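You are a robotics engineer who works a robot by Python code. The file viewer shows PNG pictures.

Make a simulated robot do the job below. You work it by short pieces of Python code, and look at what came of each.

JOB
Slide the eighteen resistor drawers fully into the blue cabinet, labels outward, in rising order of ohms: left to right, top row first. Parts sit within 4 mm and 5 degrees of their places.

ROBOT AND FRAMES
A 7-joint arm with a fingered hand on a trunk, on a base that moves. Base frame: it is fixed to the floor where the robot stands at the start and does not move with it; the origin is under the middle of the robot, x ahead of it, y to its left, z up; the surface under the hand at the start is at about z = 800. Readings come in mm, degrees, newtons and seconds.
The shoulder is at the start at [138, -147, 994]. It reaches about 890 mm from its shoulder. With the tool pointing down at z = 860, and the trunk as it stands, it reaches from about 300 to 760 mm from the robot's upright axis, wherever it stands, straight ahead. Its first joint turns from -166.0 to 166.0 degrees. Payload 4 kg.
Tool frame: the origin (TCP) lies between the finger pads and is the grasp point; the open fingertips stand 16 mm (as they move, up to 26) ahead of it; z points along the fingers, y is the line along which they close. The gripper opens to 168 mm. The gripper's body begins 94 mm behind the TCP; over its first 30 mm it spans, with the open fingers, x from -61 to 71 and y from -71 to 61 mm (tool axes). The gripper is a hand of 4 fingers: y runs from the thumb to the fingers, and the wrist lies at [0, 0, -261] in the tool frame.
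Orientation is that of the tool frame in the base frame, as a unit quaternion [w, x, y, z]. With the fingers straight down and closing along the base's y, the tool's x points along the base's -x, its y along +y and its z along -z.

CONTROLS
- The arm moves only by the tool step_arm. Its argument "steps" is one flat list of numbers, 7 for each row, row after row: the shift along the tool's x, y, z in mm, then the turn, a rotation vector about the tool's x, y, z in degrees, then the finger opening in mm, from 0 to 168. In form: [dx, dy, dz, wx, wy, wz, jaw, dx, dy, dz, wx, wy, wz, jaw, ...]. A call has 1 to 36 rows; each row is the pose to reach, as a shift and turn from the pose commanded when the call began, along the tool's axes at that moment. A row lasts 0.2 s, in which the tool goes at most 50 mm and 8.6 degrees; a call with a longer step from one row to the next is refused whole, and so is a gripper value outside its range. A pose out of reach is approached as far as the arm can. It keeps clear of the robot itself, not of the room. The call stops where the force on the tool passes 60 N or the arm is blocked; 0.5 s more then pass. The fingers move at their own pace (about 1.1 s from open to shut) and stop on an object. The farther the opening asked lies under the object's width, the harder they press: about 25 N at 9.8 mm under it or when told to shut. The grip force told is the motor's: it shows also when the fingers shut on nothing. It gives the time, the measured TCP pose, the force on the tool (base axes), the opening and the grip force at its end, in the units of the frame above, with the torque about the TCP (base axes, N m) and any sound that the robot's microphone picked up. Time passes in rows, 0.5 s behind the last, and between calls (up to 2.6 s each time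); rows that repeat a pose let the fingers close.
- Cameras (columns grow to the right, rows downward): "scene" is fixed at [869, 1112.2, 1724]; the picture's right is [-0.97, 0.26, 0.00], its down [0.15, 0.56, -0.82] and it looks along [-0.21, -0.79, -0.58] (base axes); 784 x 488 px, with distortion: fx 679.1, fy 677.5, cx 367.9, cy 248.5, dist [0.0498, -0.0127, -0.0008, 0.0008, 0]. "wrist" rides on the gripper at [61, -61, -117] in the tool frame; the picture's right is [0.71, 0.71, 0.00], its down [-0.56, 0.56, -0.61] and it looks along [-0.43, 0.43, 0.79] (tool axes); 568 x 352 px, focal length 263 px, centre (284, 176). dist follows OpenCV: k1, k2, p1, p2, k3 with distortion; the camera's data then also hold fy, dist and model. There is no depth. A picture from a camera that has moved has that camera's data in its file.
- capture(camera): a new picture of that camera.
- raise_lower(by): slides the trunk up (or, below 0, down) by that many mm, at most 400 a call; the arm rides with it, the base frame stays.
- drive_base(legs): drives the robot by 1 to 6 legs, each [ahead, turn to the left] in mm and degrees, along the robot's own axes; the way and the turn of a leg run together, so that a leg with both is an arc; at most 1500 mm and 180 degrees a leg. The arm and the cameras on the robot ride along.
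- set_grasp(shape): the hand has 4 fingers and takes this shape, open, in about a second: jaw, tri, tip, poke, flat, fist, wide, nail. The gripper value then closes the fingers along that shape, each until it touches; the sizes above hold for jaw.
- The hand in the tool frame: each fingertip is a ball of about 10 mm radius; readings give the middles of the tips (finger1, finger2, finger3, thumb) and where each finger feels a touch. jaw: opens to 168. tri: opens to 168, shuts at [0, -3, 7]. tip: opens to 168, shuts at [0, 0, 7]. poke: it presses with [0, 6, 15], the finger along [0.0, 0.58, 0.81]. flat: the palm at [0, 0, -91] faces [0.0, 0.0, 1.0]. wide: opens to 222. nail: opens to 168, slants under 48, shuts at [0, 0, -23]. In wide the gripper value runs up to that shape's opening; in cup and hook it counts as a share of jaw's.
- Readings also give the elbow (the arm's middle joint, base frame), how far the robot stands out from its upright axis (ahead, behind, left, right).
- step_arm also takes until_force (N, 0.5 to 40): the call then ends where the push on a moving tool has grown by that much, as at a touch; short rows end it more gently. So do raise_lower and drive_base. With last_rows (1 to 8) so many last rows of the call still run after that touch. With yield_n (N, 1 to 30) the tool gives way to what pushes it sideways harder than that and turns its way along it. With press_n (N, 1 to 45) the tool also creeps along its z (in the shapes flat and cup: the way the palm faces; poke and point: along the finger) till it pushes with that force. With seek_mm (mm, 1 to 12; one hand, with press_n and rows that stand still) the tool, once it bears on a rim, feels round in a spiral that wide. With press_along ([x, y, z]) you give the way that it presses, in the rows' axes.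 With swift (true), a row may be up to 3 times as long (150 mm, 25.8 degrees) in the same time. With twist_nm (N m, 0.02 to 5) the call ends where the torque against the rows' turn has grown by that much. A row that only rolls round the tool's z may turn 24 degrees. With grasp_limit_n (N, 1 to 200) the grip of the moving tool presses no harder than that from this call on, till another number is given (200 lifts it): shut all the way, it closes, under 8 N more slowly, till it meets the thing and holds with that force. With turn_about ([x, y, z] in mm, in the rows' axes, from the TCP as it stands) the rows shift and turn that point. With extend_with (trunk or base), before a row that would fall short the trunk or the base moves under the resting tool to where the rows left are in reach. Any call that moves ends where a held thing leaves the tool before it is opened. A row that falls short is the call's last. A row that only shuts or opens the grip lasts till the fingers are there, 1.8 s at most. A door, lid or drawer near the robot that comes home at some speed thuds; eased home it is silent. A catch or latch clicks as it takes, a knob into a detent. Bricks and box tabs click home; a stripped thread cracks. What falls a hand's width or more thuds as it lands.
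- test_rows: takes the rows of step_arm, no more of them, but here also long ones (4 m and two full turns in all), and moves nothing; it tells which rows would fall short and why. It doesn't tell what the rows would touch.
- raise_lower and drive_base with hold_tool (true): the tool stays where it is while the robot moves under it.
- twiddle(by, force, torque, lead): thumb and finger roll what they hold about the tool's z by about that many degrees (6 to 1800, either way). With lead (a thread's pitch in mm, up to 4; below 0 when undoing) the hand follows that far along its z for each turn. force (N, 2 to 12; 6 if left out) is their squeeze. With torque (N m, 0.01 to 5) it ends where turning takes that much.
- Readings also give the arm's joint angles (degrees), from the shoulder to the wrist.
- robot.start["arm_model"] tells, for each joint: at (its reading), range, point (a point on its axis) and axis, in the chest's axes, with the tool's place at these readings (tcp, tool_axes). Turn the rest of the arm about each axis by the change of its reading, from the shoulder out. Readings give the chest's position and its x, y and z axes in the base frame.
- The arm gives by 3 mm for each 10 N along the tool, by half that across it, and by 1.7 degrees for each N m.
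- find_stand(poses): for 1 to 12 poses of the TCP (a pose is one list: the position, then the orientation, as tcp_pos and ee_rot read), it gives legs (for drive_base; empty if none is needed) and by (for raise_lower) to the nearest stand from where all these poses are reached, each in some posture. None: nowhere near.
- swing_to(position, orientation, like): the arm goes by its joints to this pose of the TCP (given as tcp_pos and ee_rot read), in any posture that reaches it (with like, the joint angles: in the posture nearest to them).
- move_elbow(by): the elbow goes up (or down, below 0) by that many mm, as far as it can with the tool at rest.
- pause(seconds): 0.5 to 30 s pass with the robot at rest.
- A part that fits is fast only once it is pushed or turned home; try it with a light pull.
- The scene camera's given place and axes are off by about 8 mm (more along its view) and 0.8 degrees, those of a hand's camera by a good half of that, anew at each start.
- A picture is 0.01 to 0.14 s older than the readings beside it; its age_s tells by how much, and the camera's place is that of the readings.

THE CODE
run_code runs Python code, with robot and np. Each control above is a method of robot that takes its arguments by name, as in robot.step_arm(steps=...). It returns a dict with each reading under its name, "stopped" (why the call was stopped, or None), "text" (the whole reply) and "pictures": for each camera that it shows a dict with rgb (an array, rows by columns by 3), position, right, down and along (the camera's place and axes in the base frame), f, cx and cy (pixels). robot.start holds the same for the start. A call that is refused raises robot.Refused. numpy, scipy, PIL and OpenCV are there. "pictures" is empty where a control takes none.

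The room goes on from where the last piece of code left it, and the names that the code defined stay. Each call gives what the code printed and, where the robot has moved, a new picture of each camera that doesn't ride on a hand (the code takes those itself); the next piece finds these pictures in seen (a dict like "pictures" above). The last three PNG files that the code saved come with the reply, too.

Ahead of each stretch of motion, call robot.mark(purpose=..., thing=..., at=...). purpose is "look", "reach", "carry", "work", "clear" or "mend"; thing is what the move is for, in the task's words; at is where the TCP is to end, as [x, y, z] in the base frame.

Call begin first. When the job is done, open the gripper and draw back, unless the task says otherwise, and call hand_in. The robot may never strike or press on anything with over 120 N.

Request:
begin()

```text
The code runs in /workdir/runs/start0.
t: 0.0
tcp_pos: [429.1, -229.3, 1146.7]
ee_rot: [0.0, 0.0, 1.0, 0.0]
ft_force: [-0.3, -0.9, 0.0]
wrist_torque: [-0.07, 0.0, 0.01]
finger_gap: 167.7
finger_force: 0.0
shape: jaw
fingertips: [[92.9, 0.1, 7.1], [-0.1, 93.2, 6.6], [-93.1, 0.2, 7.0], [0.0, -93.1, 6.4]]
joint angles: [62.1, -46.3, -2.7, 86.0, 0.1, 96.7, -105.9]
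elbow: [162.4, -150.9, 1337.5]
trunk travel left (down, up): [-557.0, 33.0]
robot x, y, heading: [-1.4, 2.7, 0.3]
stands out: [535.0, 255.0, 267.0, 334.0]
chest position: [0.1, 0.2, 1073.7]
chest axes: [[1.0, 0.0, 0.0], [0.0, 1.0, 0.0], [0.0, 0.0, 1.0]]
at 0 s; pictures: scene
```

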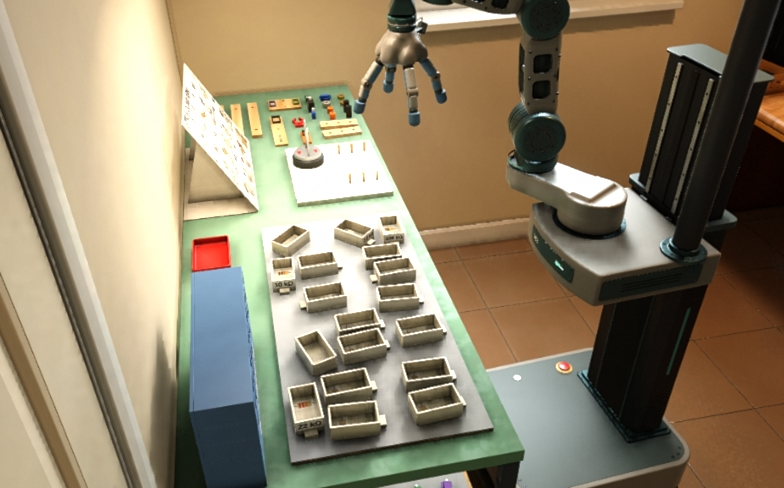

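```python
import numpy as np, cv2, json
from PIL import Image
print(robot.start.keys())
print(robot.start['text'])
print(robot.start['arm_model'])
for k,p in robot.start['pictures'].items():
    print(k,{a:b for a,b in p.items() if a!='rgb'})
w=robot.capture(camera='wrist')
print(w.keys()); print(w['text'])
p=w['pictures']['wrist']; print({a:b for a,b in p.items() if a!='rgb'})
Image.fromarray(p['rgb']).resize((1136,704),Image.LANCZOS).save('w0.png')
s=robot.start['pictures']['scene']['rgb']
Image.fromarray(s[190:488,170:530]).resize((1440,1192),Image.LANCZOS).save('s0.png')
```

```text
dict_keys(['stopped', 'text', 't', 'tcp_pos', 'ee_rot', 'ft_force', 'wrist_torque', 'finger_gap', 'finger_force', 'shape', 'fingertips', 'joint angles', 'elbow', 'trunk travel left (down, up)', 'robot x, y, heading', 'stands out', 'chest position', 'chest axes', 'pictures', 'arm_model'])
t: 0.0
tcp_pos: [429.1, -229.3, 1146.7]
ee_rot: [0.0, 0.0, 1.0, 0.0]
ft_force: [-0.3, -0.9, 0.0]
wrist_torque: [-0.07, 0.0, 0.01]
finger_gap: 167.7
finger_force: 0.0
shape: jaw
fingertips: [[92.9, 0.1, 7.1], [-0.1, 93.2, 6.6], [-93.1, 0.2, 7.0], [0.0, -93.1, 6.4]]
joint angles: [62.1, -46.3, -2.7, 86.0, 0.1, 96.7, -105.9]
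elbow: [162.4, -150.9, 1337.5]
trunk travel left (down, up): [-557.0, 33.0]
robot x, y, heading: [-1.4, 2.7, 0.3]
stands out: [535.0, 255.0, 267.0, 334.0]
chest position: [0.1, 0.2, 1073.7]
chest axes: [[1.0, 0.0, 0.0], [0.0, 1.0, 0.0], [0.0, 0.0, 1.0]]
{'at': [62.1, -46.35, -2.71, 86.0, 0.1, 96.72, -105.86], 'range': [[-164.0, 164.0], [-135.0, 135.0], [-84.0, 118.0], [2.0, 147.0], [-84.0, 84.0], [-115.0, 115.0], [-172.0, 172.0]], 'point': [[60.0, 0.0, -159.7], [137.7, -146.7, -79.7], [137.7, -146.7, 0.1], [160.3, -153.0, 263.8], [358.4, -208.9, 324.2], [430.0, -229.2, 333.0], [430.0, -229.2, 263.0]], 'axis': [[0.0, 0.0, -1.0], [0.0, 0.0, -1.0], [0.2714, 0.9625, 0.0], [0.2714, 0.9625, 0.0], [0.1126, -0.0318, -0.9931], [0.2731, 0.962, 0.0002], [0.0001, 0.0002, -1.0]], 'slides': [False, False, False, False, False, False, False], 'tcp': [430.0, -229.2, 72.2], 'tool_axes': [[-1.0, -0.0001, -0.0001], [-0.0001, 1.0, 0.0002], [0.0001, 0.0002, -1.0]]}
scene {'position': array([ 869. , 1112.2, 1724. ]), 'right': array([-0.9661,  0.2583,  0.    ]), 'down': array([ 0.1496,  0.5595, -0.8152]), 'along': array([-0.2105, -0.7875, -0.5792]), 'f': 679.1, 'cx': 367.9, 'cy': 248.5, 'fy': 677.5, 'dist': array([ 0.0498, -0.0127, -0.0008,  0.0008,  0.    ]), 'model': 'radial', 'age_s': 0.058}
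wrist {'position': array([ 368.2, -289.4, 1261.3]), 'right': array([-0.7077,  0.7065, -0.0011]), 'down': array([0.5565, 0.5584, 0.6152]), 'along': array([ 0.4354,  0.4347, -0.7884]), 'f': 262.6, 'cx': 284.0, 'cy': 176.0, 'age_s': 0.038}
dict_keys(['stopped', 'text', 'taken', 'pictures'])
taken
{'position': array([ 368.2, -289.4, 1261.3]), 'right': array([-0.7077,  0.7065, -0.0011]), 'down': array([0.5565, 0.5584, 0.6152]), 'along': array([ 0.4354,  0.4347, -0.7884]), 'f': 262.6, 'cx': 284.0, 'cy': 176.0, 'age_s': 0.038}
at 0 s; pictures: w0.png, s0.png
```

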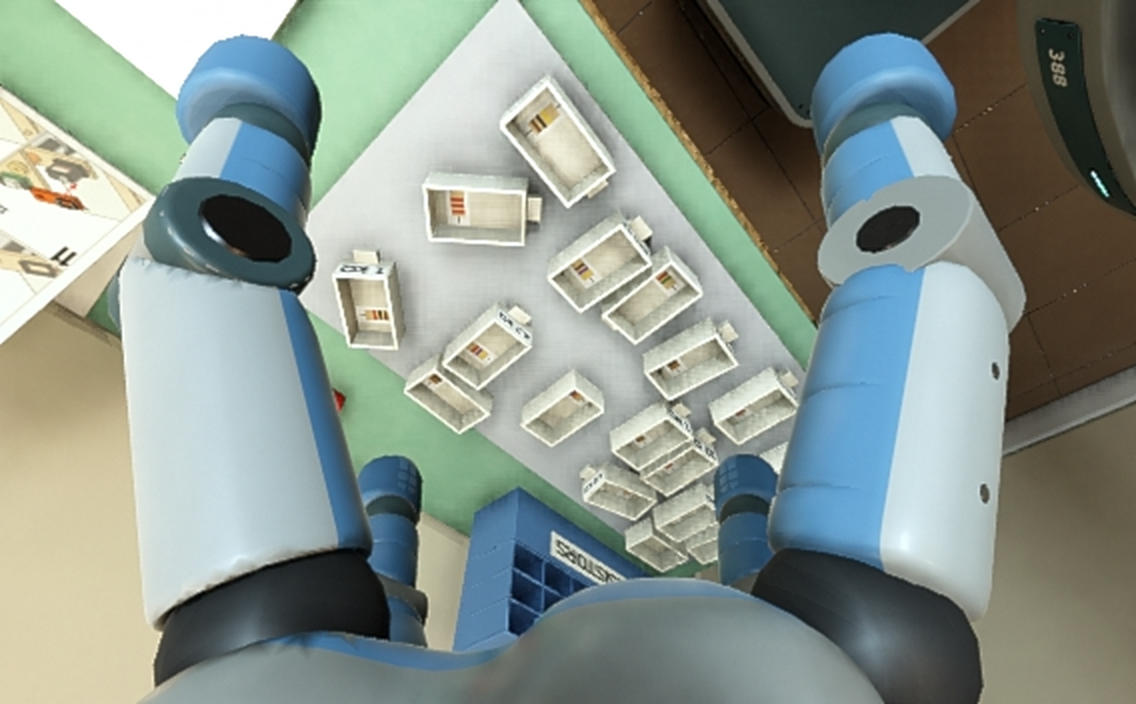

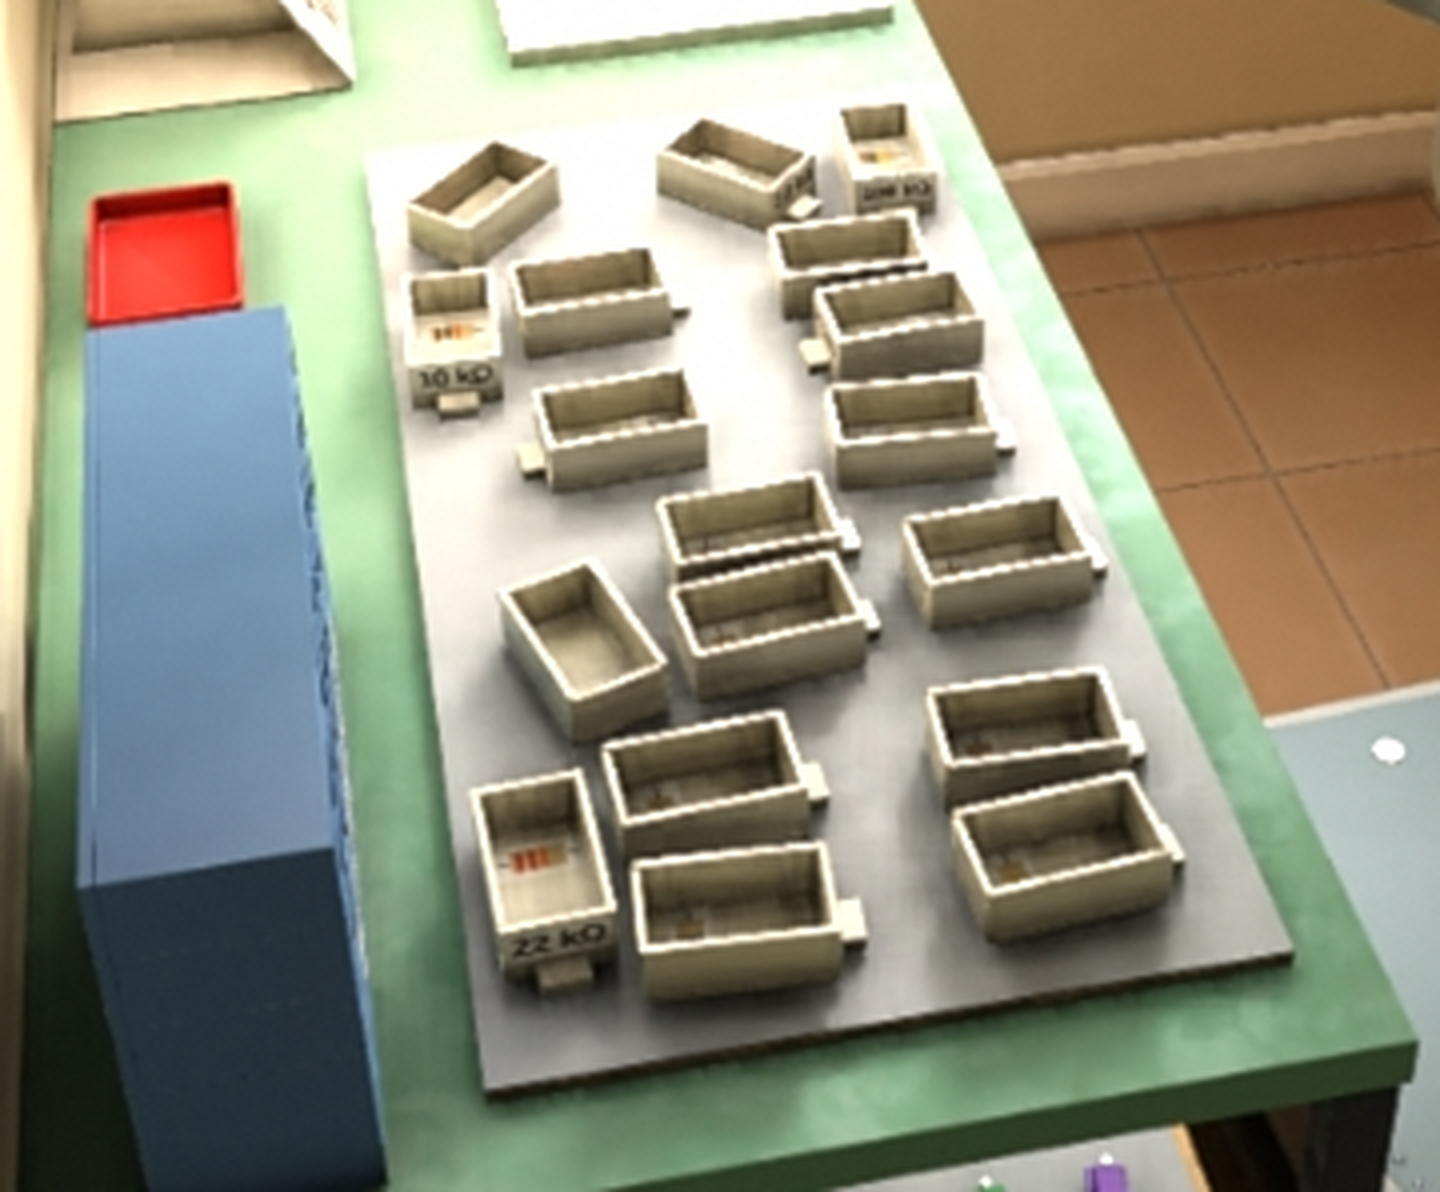

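```python
from scipy.spatial.transform import Rotation as Rot
def camR(p): return np.array([p['right'],p['down'],p['along']],float)
def Kd(p):
    K=np.array([[p['f'],0,p['cx']],[0,p.get('fy',p['f']),p['cy']],[0,0,1.]])
    return K,np.array(p.get('dist',np.zeros(5)),float)
def proj(p,X):
    X=np.asarray(X,float); sh=X.shape[:-1]
    c=(X.reshape(-1,3)-p['position'])@camR(p).T
    K,d=Kd(p)
    x=c[:,0]/c[:,2];y=c[:,1]/c[:,2];r2=x*x+y*y
    k=1+d[0]*r2+d[1]*r2*r2+d[4]*r2**3
    xd=x*k+2*d[2]*x*y+d[3]*(r2+2*x*x); yd=y*k+d[2]*(r2+2*y*y)+2*d[3]*x*y
    uv=np.stack([K[0,0]*xd+K[0,2],K[1,1]*yd+K[1,2]],-1)
    uv[c[:,2]<=1]=-1e4
    return uv.reshape(sh+(2,))
def ray(p,uv):
    K,d=Kd(p)
    n=cv2.undistortPoints(np.array(uv,float).reshape(-1,1,2),K,d).reshape(-1,2)
    r=np.c_[n,np.ones(len(n))]@camR(p)
    return r/np.linalg.norm(r,axis=1,keepdims=True)
def hit(p,uv,val,ax=2):
    r=ray(p,uv); t=(val-p['position'][ax])/r[:,ax]
    return p['position']+r*t[:,None]
def tri(obs):
    A=np.zeros((3,3));b=np.zeros(3)
    for p,uv in obs:
        r=ray(p,[uv])[0];M=np.eye(3)-np.outer(r,r);A+=M;b+=M@p['position']
    X=np.linalg.solve(A,b)
    return X,[np.round(proj(p,X)-np.array(uv),1) for p,uv in obs]
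def rect(p,o,u,v,W,H,s):
    # plane image; o: top-left, u right, v down, s px/mm
    a,b=np.meshgrid(np.arange(int(W*s))/s,np.arange(int(H*s))/s)
    X=np.array(o,float)+a[...,None]*np.array(u,float)+b[...,None]*np.array(v,float)
    uv=proj(p,X).astype(np.float32)
    return cv2.remap(p['rgb'],uv[...,0],uv[...,1],cv2.INTER_CUBIC)
def crop(p,x0,y0,x1,y1,k,name,grid=0):
    im=p['rgb'] if isinstance(p,dict) else p
    c=cv2.resize(im[y0:y1,x0:x1],None,fx=k,fy=k,interpolation=cv2.INTER_CUBIC)
    if grid:
        for x in range((x0//grid+1)*grid,x1,grid):
            X=int((x-x0+.5)*k); cv2.line(c,(X,0),(X,8),(255,0,0),1); cv2.putText(c,str(x),(X-12,20),0,.4,(255,0,0),1)
        for y in range((y0//grid+1)*grid,y1,grid):
            Y=int((y-y0+.5)*k); cv2.line(c,(0,Y),(8,Y),(255,0,0),1); cv2.putText(c,str(y),(10,Y+4),0,.4,(255,0,0),1)
    if name: Image.fromarray(c).save(name)
    return c
S0=robot.start['pictures']['scene']; W0=w['pictures']['wrist']
def top(p,z,s=1.6):
    im=rect(p,[950,480,z],[0,-1,0],[-1,0,0],900,620,s)
    for y in range(-400,481,100):
        X=int((480-y)*s); cv2.line(im,(X,0),(X,15),(255,0,0),1); cv2.putText(im,str(y),(X-12,28),0,.5,(255,0,0),1)
    for x in range(400,951,100):
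        Y=int((950-x)*s); cv2.line(im,(0,Y),(15,Y),(255,0,0),1); cv2.putText(im,str(x),(18,Y+4),0,.5,(255,0,0),1)
    return im
Image.fromarray(top(S0,835)).save('a.png')
Image.fromarray(top(W0,835)).save('b.png')
crop(W0,150,20,410,330,4,'c.png',20);
```

```text
at 0 s; pictures: a.png, b.png, c.png
```

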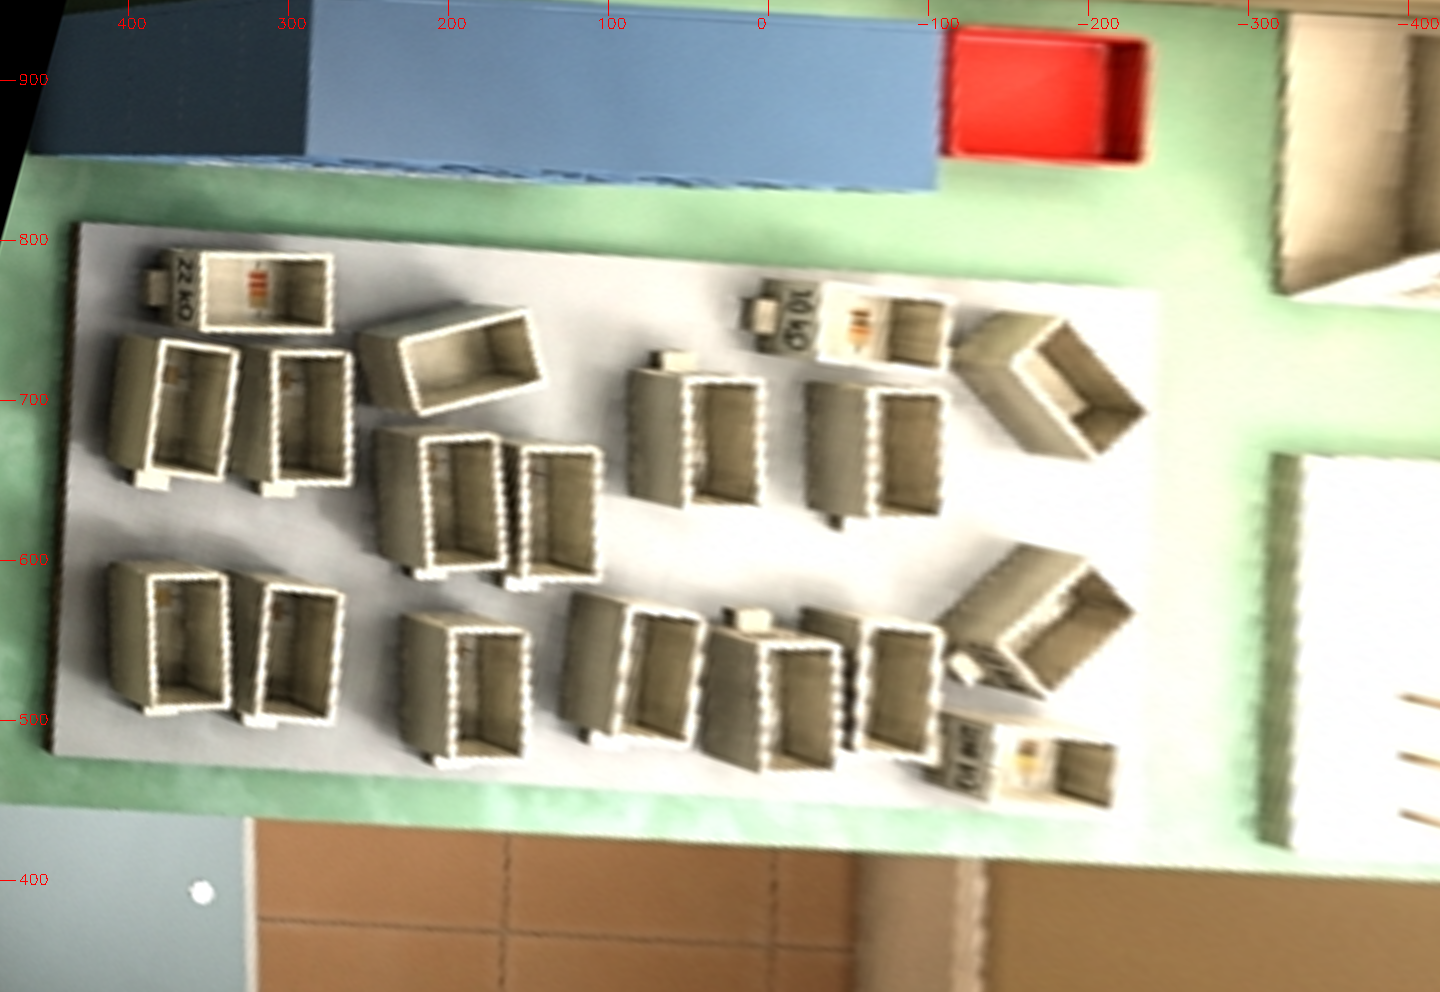

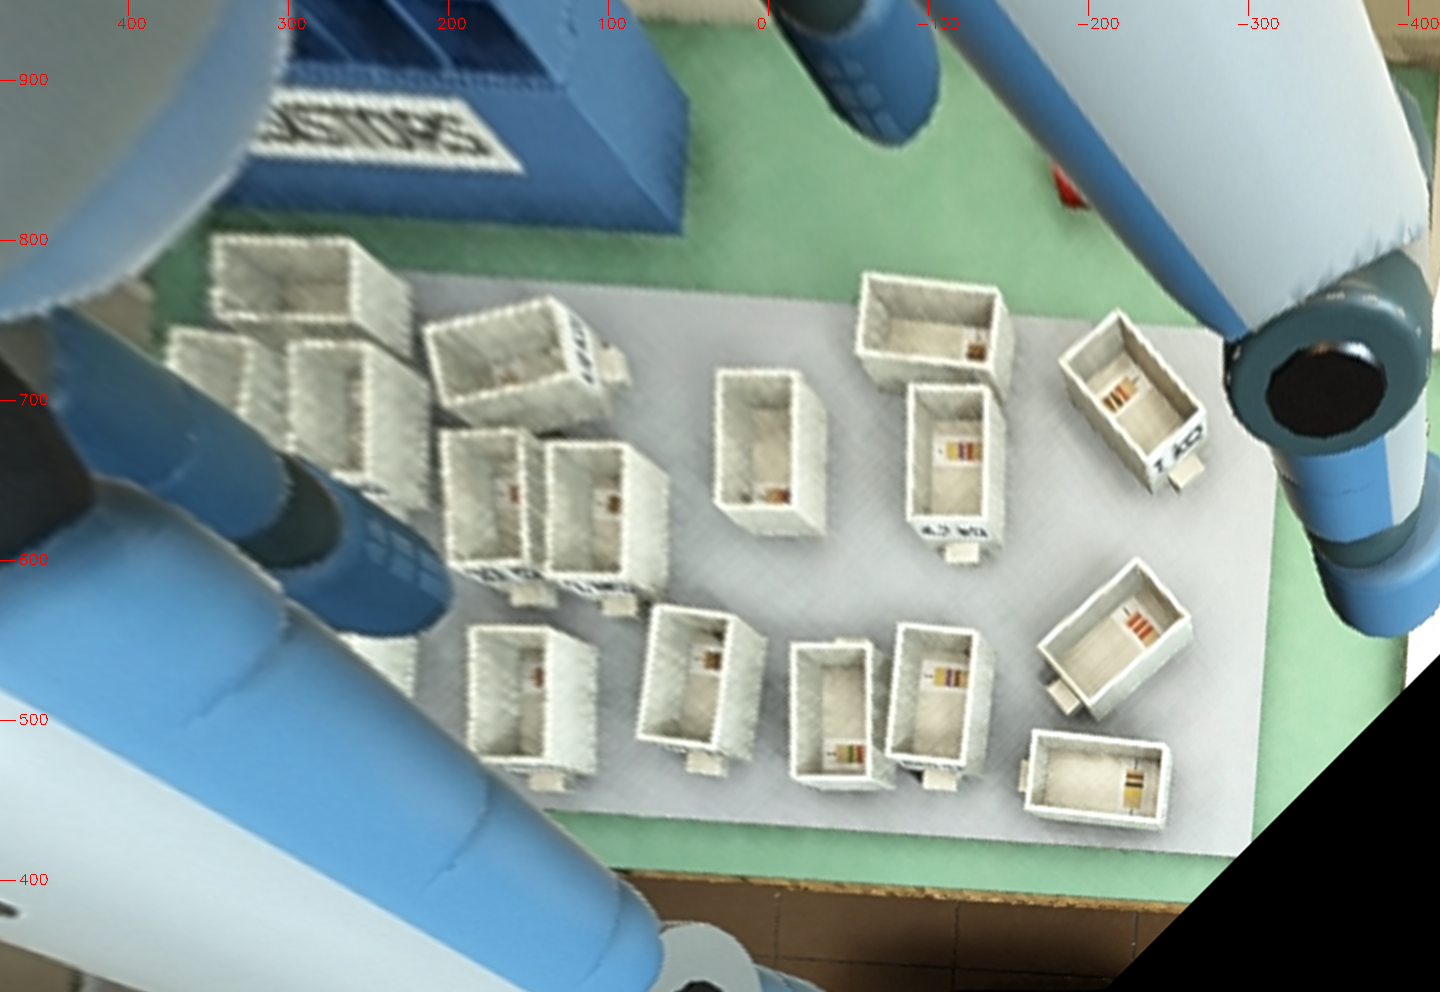

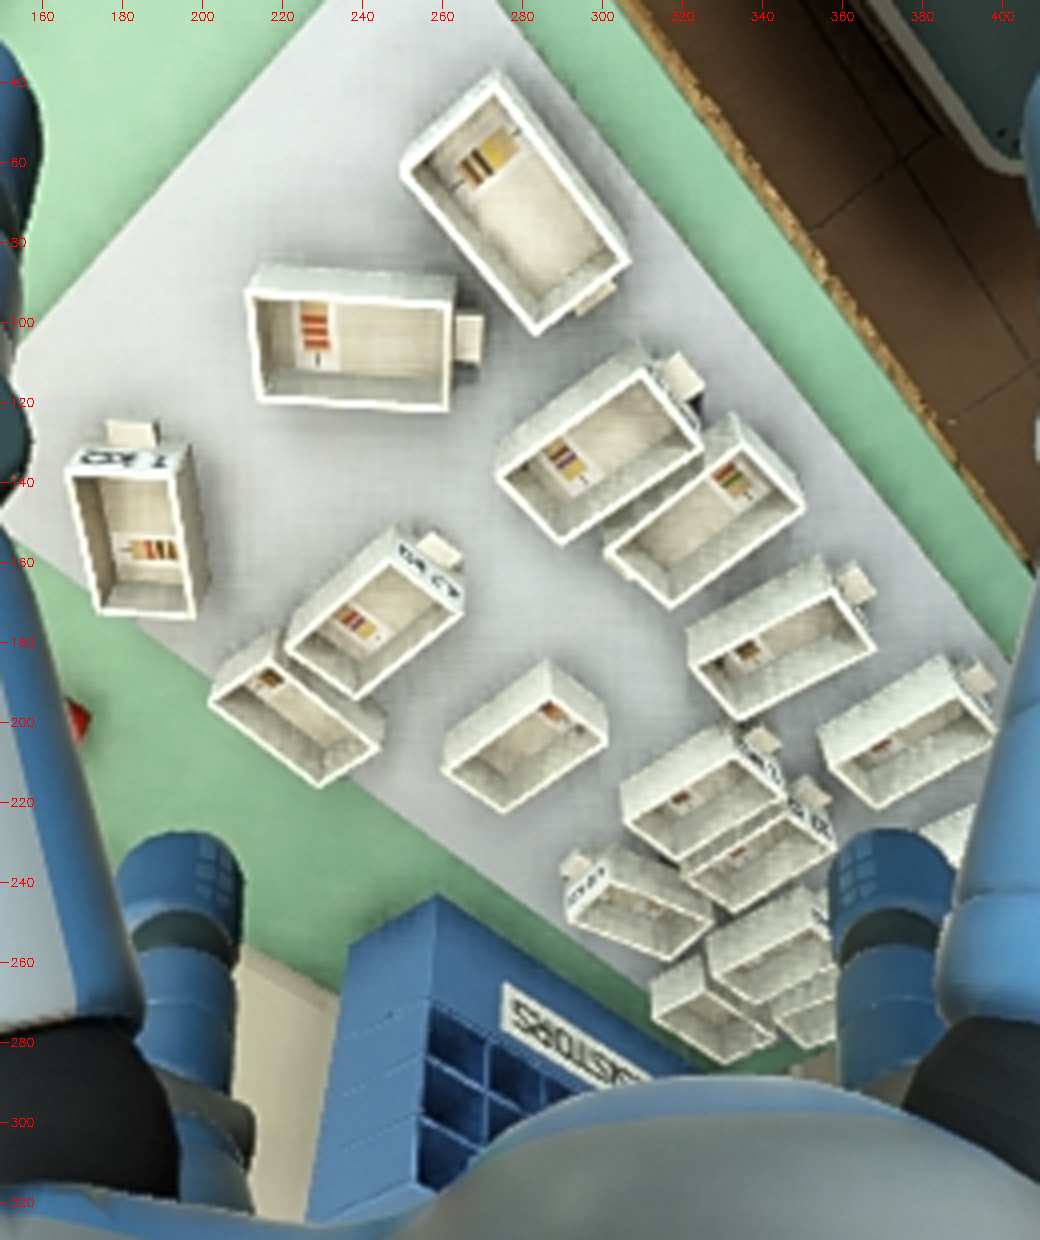

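```python
def avgcap(cam,n=6):
    ps=[robot.capture(camera=cam)['pictures'][cam] for i in range(n)]
    p=dict(ps[-1]); p['rgb']=np.clip(np.mean([q['rgb'].astype(float) for q in ps],0)+.5,0,255).astype(np.uint8)
    return p
crop(S0,330,0,490,140,7,'a.png',20)
crop(S0,170,250,300,488,5,'b.png',20)
crop(W0,215,230,335,330,9,'c.png',10);
print(proj(S0,[[429.1+93*a,-229.3+93*b,1139.7] for a,b in [(1,0),(0,1),(-1,0),(0,-1)]]))
```

```text
[[362.65234436  97.5239095 ]
 [417.28015242 110.11507708]
 [444.08071027  88.7181009 ]
 [391.71575353  77.64373662]]
at 0 s; pictures: a.png, b.png, c.png
```

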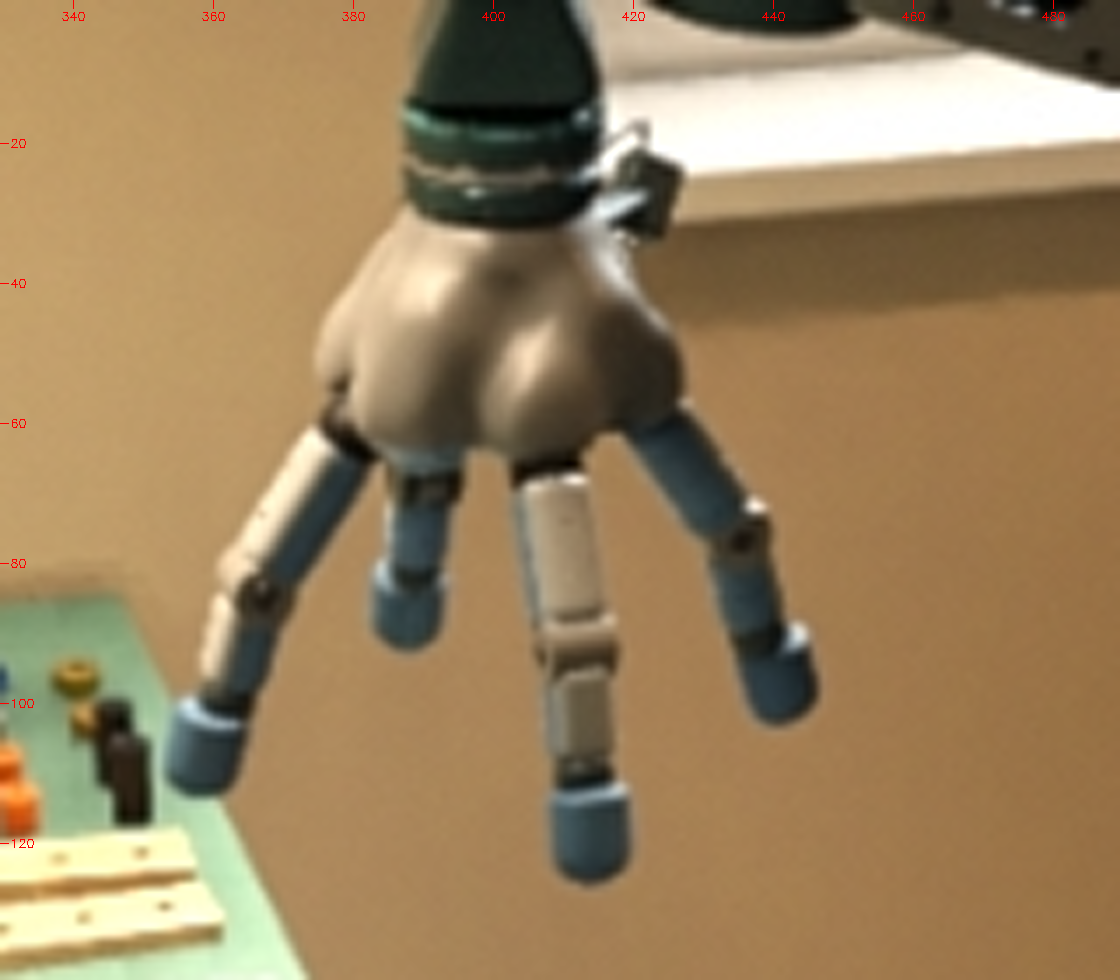

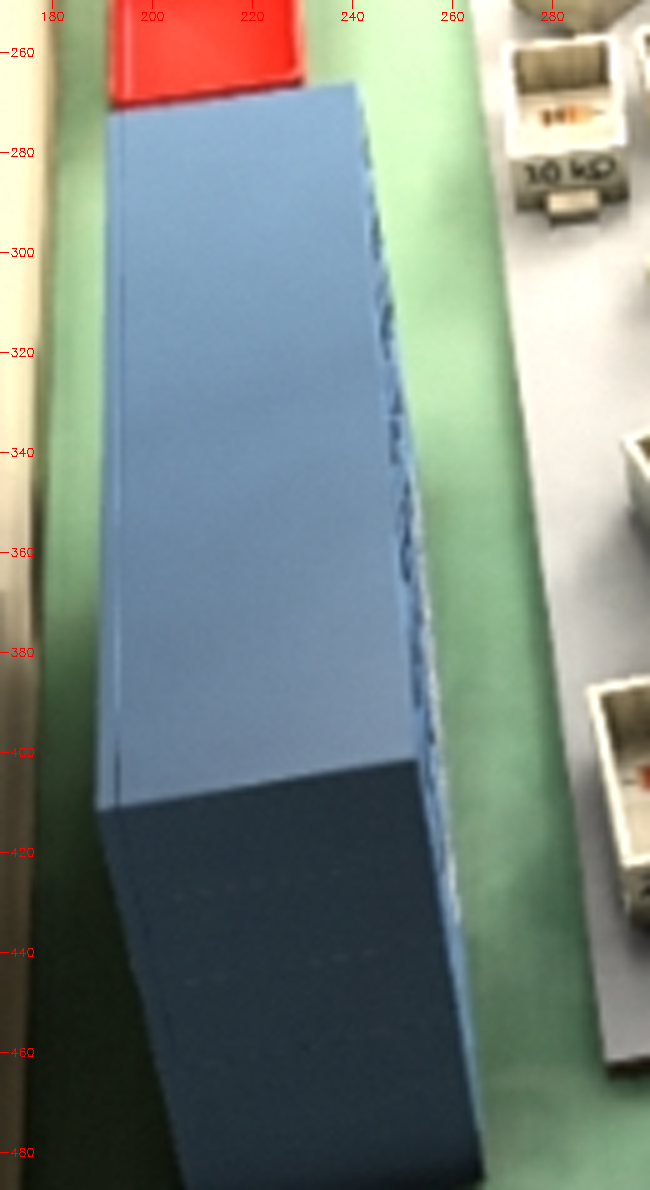

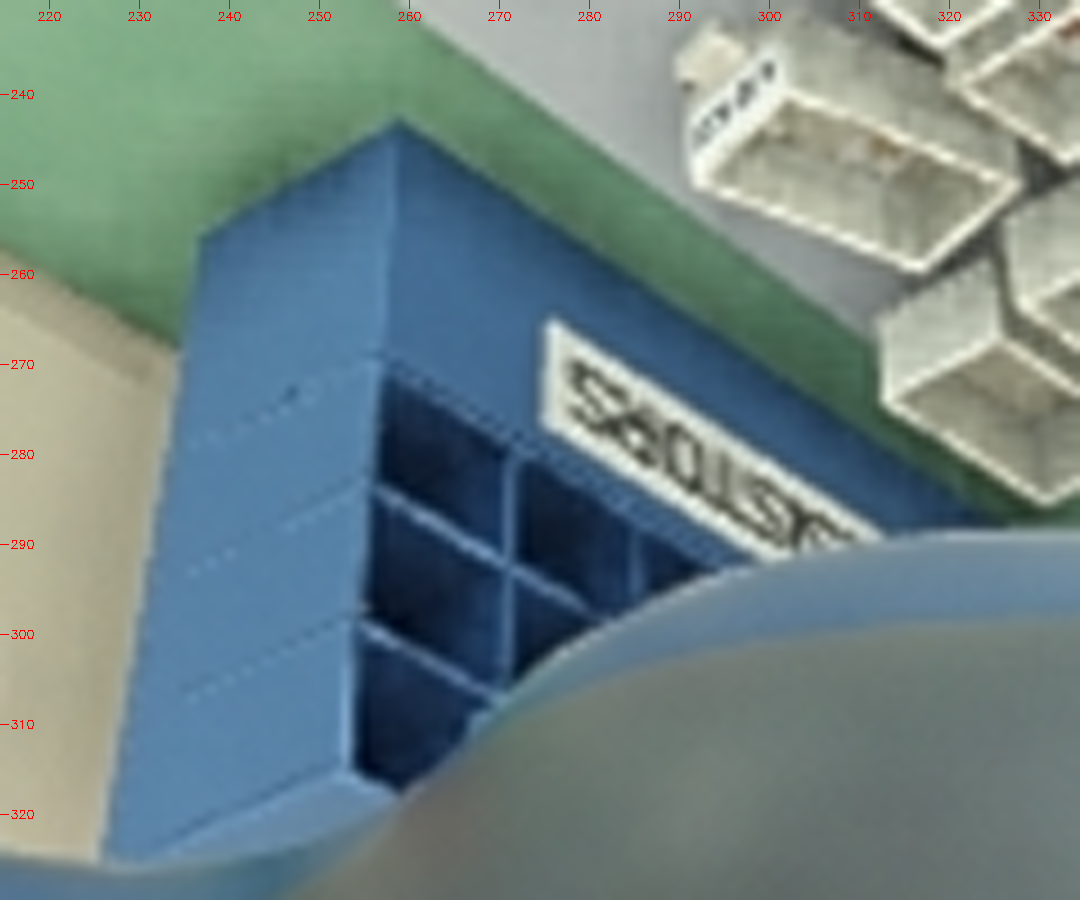

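```python
from scipy.optimize import least_squares
def adj(p,rv,t=(0,0,0)):
    q=dict(p); R=Rot.from_rotvec(rv).as_matrix()@camR(p)
    q['right'],q['down'],q['along']=R; q['position']=np.array(p['position'])+np.array(t); return q
tips=[[429.1+93*a,-229.3+93*b,1139.7] for a,b in [(1,0),(0,1),(-1,0),(0,-1)]]
uvt=np.array([[358.2,107.8],[413.4,120.2],[440.6,97.6],[387.2,87.2]])
r=least_squares(lambda x:np.r_[(proj(adj(S0,x),tips)-uvt).ravel(),x*30],np.zeros(3)); print(np.degrees(r.x),r.fun.round(1))
S1=adj(S0,r.x)
# cabinet top front right corner
print(tri([(S1,(240.5,266.3)),(W0,(253,315))]))
def fromtop(p,px,z=835,s=1.6):
    X=np.array([950-px[1]/s,480-px[0]/s,z]); return proj(p,X)
pairs={'1k a':((1060,317),(1119,311)),'1k b':((1145,411),(1205,419)),'1k c':((1095,457),(1152,469)),'1k d':((1012,362),(1061,361)),
'2k2 a':((1084,558),(1137,561)),'2k2 b':((1135,612),(1192,617)),'2k2 c':((1044,697),(1094,705)),'2k2 d':((995,643),(1040,648)),
'22k a':((200,252),(212,236)),'22k b':((333,254),(353,238)),'22k c':((332,332),(354,320)),'22k d':((200,332),(213,318)),
'm a':((688,376),(716,369)),'m b':((765,378),(797,370)),'m c':((762,506),(794,507)),'m d':((686,504),(714,506))}
for k,(a,b) in pairs.items():
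    print(k,*[np.round(x,1) for x in tri([(S1,fromtop(S0,a)),(W0,fromtop(W0,b))])])
for z in (780,790,800): print(z,hit(W0,[(258.5,242.5),(236.5,256)],z).round(1),hit(S1,[(266,485.5)],z).round(1))
```

```text
[-0.80310342 -0.18639617 -0.65866791] [ 0.6 -0.2 -0.  -0.7 -0.8  0.4  0.3  0.4 -0.4 -0.1 -0.3]
(array([831.80433216,  81.24675682, 995.66718122]), [array([-1. , -0.6]), array([ 0.7, -0.7])])
1k a [ 743.9 -219.1  842.2] [[-1.5 -1. ]
 [ 2.  -1. ]]
1k b [ 681.8 -272.6  840.7] [[-0.7 -0.4]
 [ 1.  -0.4]]
1k c [ 652.4 -240.1  839.7] [[-0.5 -0.2]
 [ 0.6 -0.3]]
1k d [ 714.9 -184.3  842.8] [[-1.  -0.6]
 [ 1.2 -0.6]]
2k2 a [ 591.3 -230.2  842.6] [[-1.5 -0.6]
 [ 2.  -1. ]]
2k2 b [ 556.8 -263.7  842.2] [[-1.7 -0.7]
 [ 2.4 -1.1]]
2k2 c [ 503.6 -203.7  841.3] [[-1.6 -0.4]
 [ 2.1 -1. ]]
2k2 d [ 538.4 -170.9  842.4] [[-1.5 -0.4]
 [ 1.9 -0.9]]
22k a [791.1 336.3 842.4] [[-2.  -0.6]
 [ 1.  -0.5]]
22k b [789.4 250.3 841.9] [[-2.2 -0.8]
 [ 1.2 -0.7]]
22k c [740.2 251.1 841.1] [[-2.2 -0.6]
 [ 1.3 -0.6]]
22k d [741.1 336.6 842. ] [[-2.1 -0.5]
 [ 1.1 -0.5]]
m a [709.2  26.4 843.6] [[-1.3 -0.5]
 [ 1.  -0.6]]
m b [707.7 -23.3 843.9] [[-1.5 -0.6]
 [ 1.3 -0.7]]
m c [626.1 -20.6 842.6] [[-1.1 -0.3]
 [ 0.9 -0.5]]
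m d [627.5  28.5 842.3] [[-0.8 -0.2]
 [ 0.7 -0.3]]
780 [[859.   96.8 780. ]
 [955.4  92.8 780. ]] [[850.1 398.8 780. ]]
790 [[848.8  88.8 790. ]
 [943.2  84.8 790. ]] [[850.3 406.3 790. ]]
800 [[838.7  80.7 800. ]
 [931.   76.9 800. ]] [[850.5 413.9 800. ]]
at 0 s; pictures: none, as the robot has not moved
```

```python
crop(S0,380,330,700,488,4,'a.png',20)
crop(W0,280,0,568,240,5,'b.png',20)
crop(S0,480,120,740,340,5,'c.png',20)
print('finger',hit(S1,[(379,61),(366.5,84),(358.2,107.8),(374.5,50)],-229.3,1).round(1)-[429.1,-229.3,1146.7])
print('finger',hit(S1,[(421,57),(435,76.5),(440.6,97.6),(427,53)],-229.3,1).round(1)-[429.1,-229.3,1146.7])
print('table edge',hit(S1,[(523,449),(420,240),(348,83)],800).round(0),hit(W0,[(305,0),(408,158)],800).round(0))
for z in (200,250,300,350): print(z,hit(W0,[(402,62),(368,0),(490,0)],z).round(0),hit(S1,[(490,369),(583,352),(688,450)],z).round(0))
def quat(R):
    q=Rot.from_matrix(R).as_quat(); return [float(q[3]),float(q[0]),float(q[1]),float(q[2])]
def mat(q): return Rot.from_quat([q[1],q[2],q[3],q[0]]).as_matrix()
def Rt(yaw,tilt=0):
    # tool y = horizontal direction yaw (deg), z down; tilt leans the fingers toward +y tool
    a=np.radians(yaw); y=np.array([np.cos(a),np.sin(a),0]); z=np.array([0,0,-1.]); x=np.cross(y,z)
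    return np.c_[x,y,z]@Rot.from_rotvec([-np.radians(tilt),0,0]).as_matrix()
print(Rt(0,20).round(2))
print(robot.find_stand(poses=[[810,385,985]+quat(Rt(0)),[800,110,985]+quat(Rt(0)),[660,-260,838]+quat(Rt(45)),[480,170,838]+quat(Rt(0))])['text'])
```

```text
finger [[ 47.8   0.   90.8]
 [ 75.3   0.   43.9]
 [ 94.4   0.   -7.4]
 [ 57.5   0.  114.8]]
finger [[-45.    0.   89.9]
 [-79.    0.   43.6]
 [-94.8   0.   -6.3]
 [-58.1   0.   97.2]]
table edge [[  427.   459.   800.]
 [  386.  -181.   800.]
 [  300. -1241.   800.]] [[ 370. -244.  800.]
 [ 403.  116.  800.]]
200 [[243. 223. 200.]
 [223. -36. 200.]
 [-67. 254. 200.]] [[ 101. -273.  200.]
 [-216. -263.  200.]
 [-288.  156.  200.]]
250 [[249. 199. 250.]
 [230. -48. 250.]
 [-47. 228. 250.]] [[ 126. -227.  250.]
 [-181. -218.  250.]
 [-250.  187.  250.]]
300 [[255. 175. 300.]
 [237. -60. 300.]
 [-26. 202. 300.]] [[ 151. -182.  300.]
 [-145. -173.  300.]
 [-212.  218.  300.]]
350 [[261. 151. 350.]
 [244. -72. 350.]
 [ -6. 177. 350.]] [[ 176. -136.  350.]
 [-110. -128.  350.]
 [-174.  250.  350.]]
[[ 0.    0.94  0.34]
 [ 1.    0.    0.  ]
 [ 0.    0.34 -0.94]]
legs: None
by: None
at 0 s; pictures: scene, a.png, b.png, c.png
```

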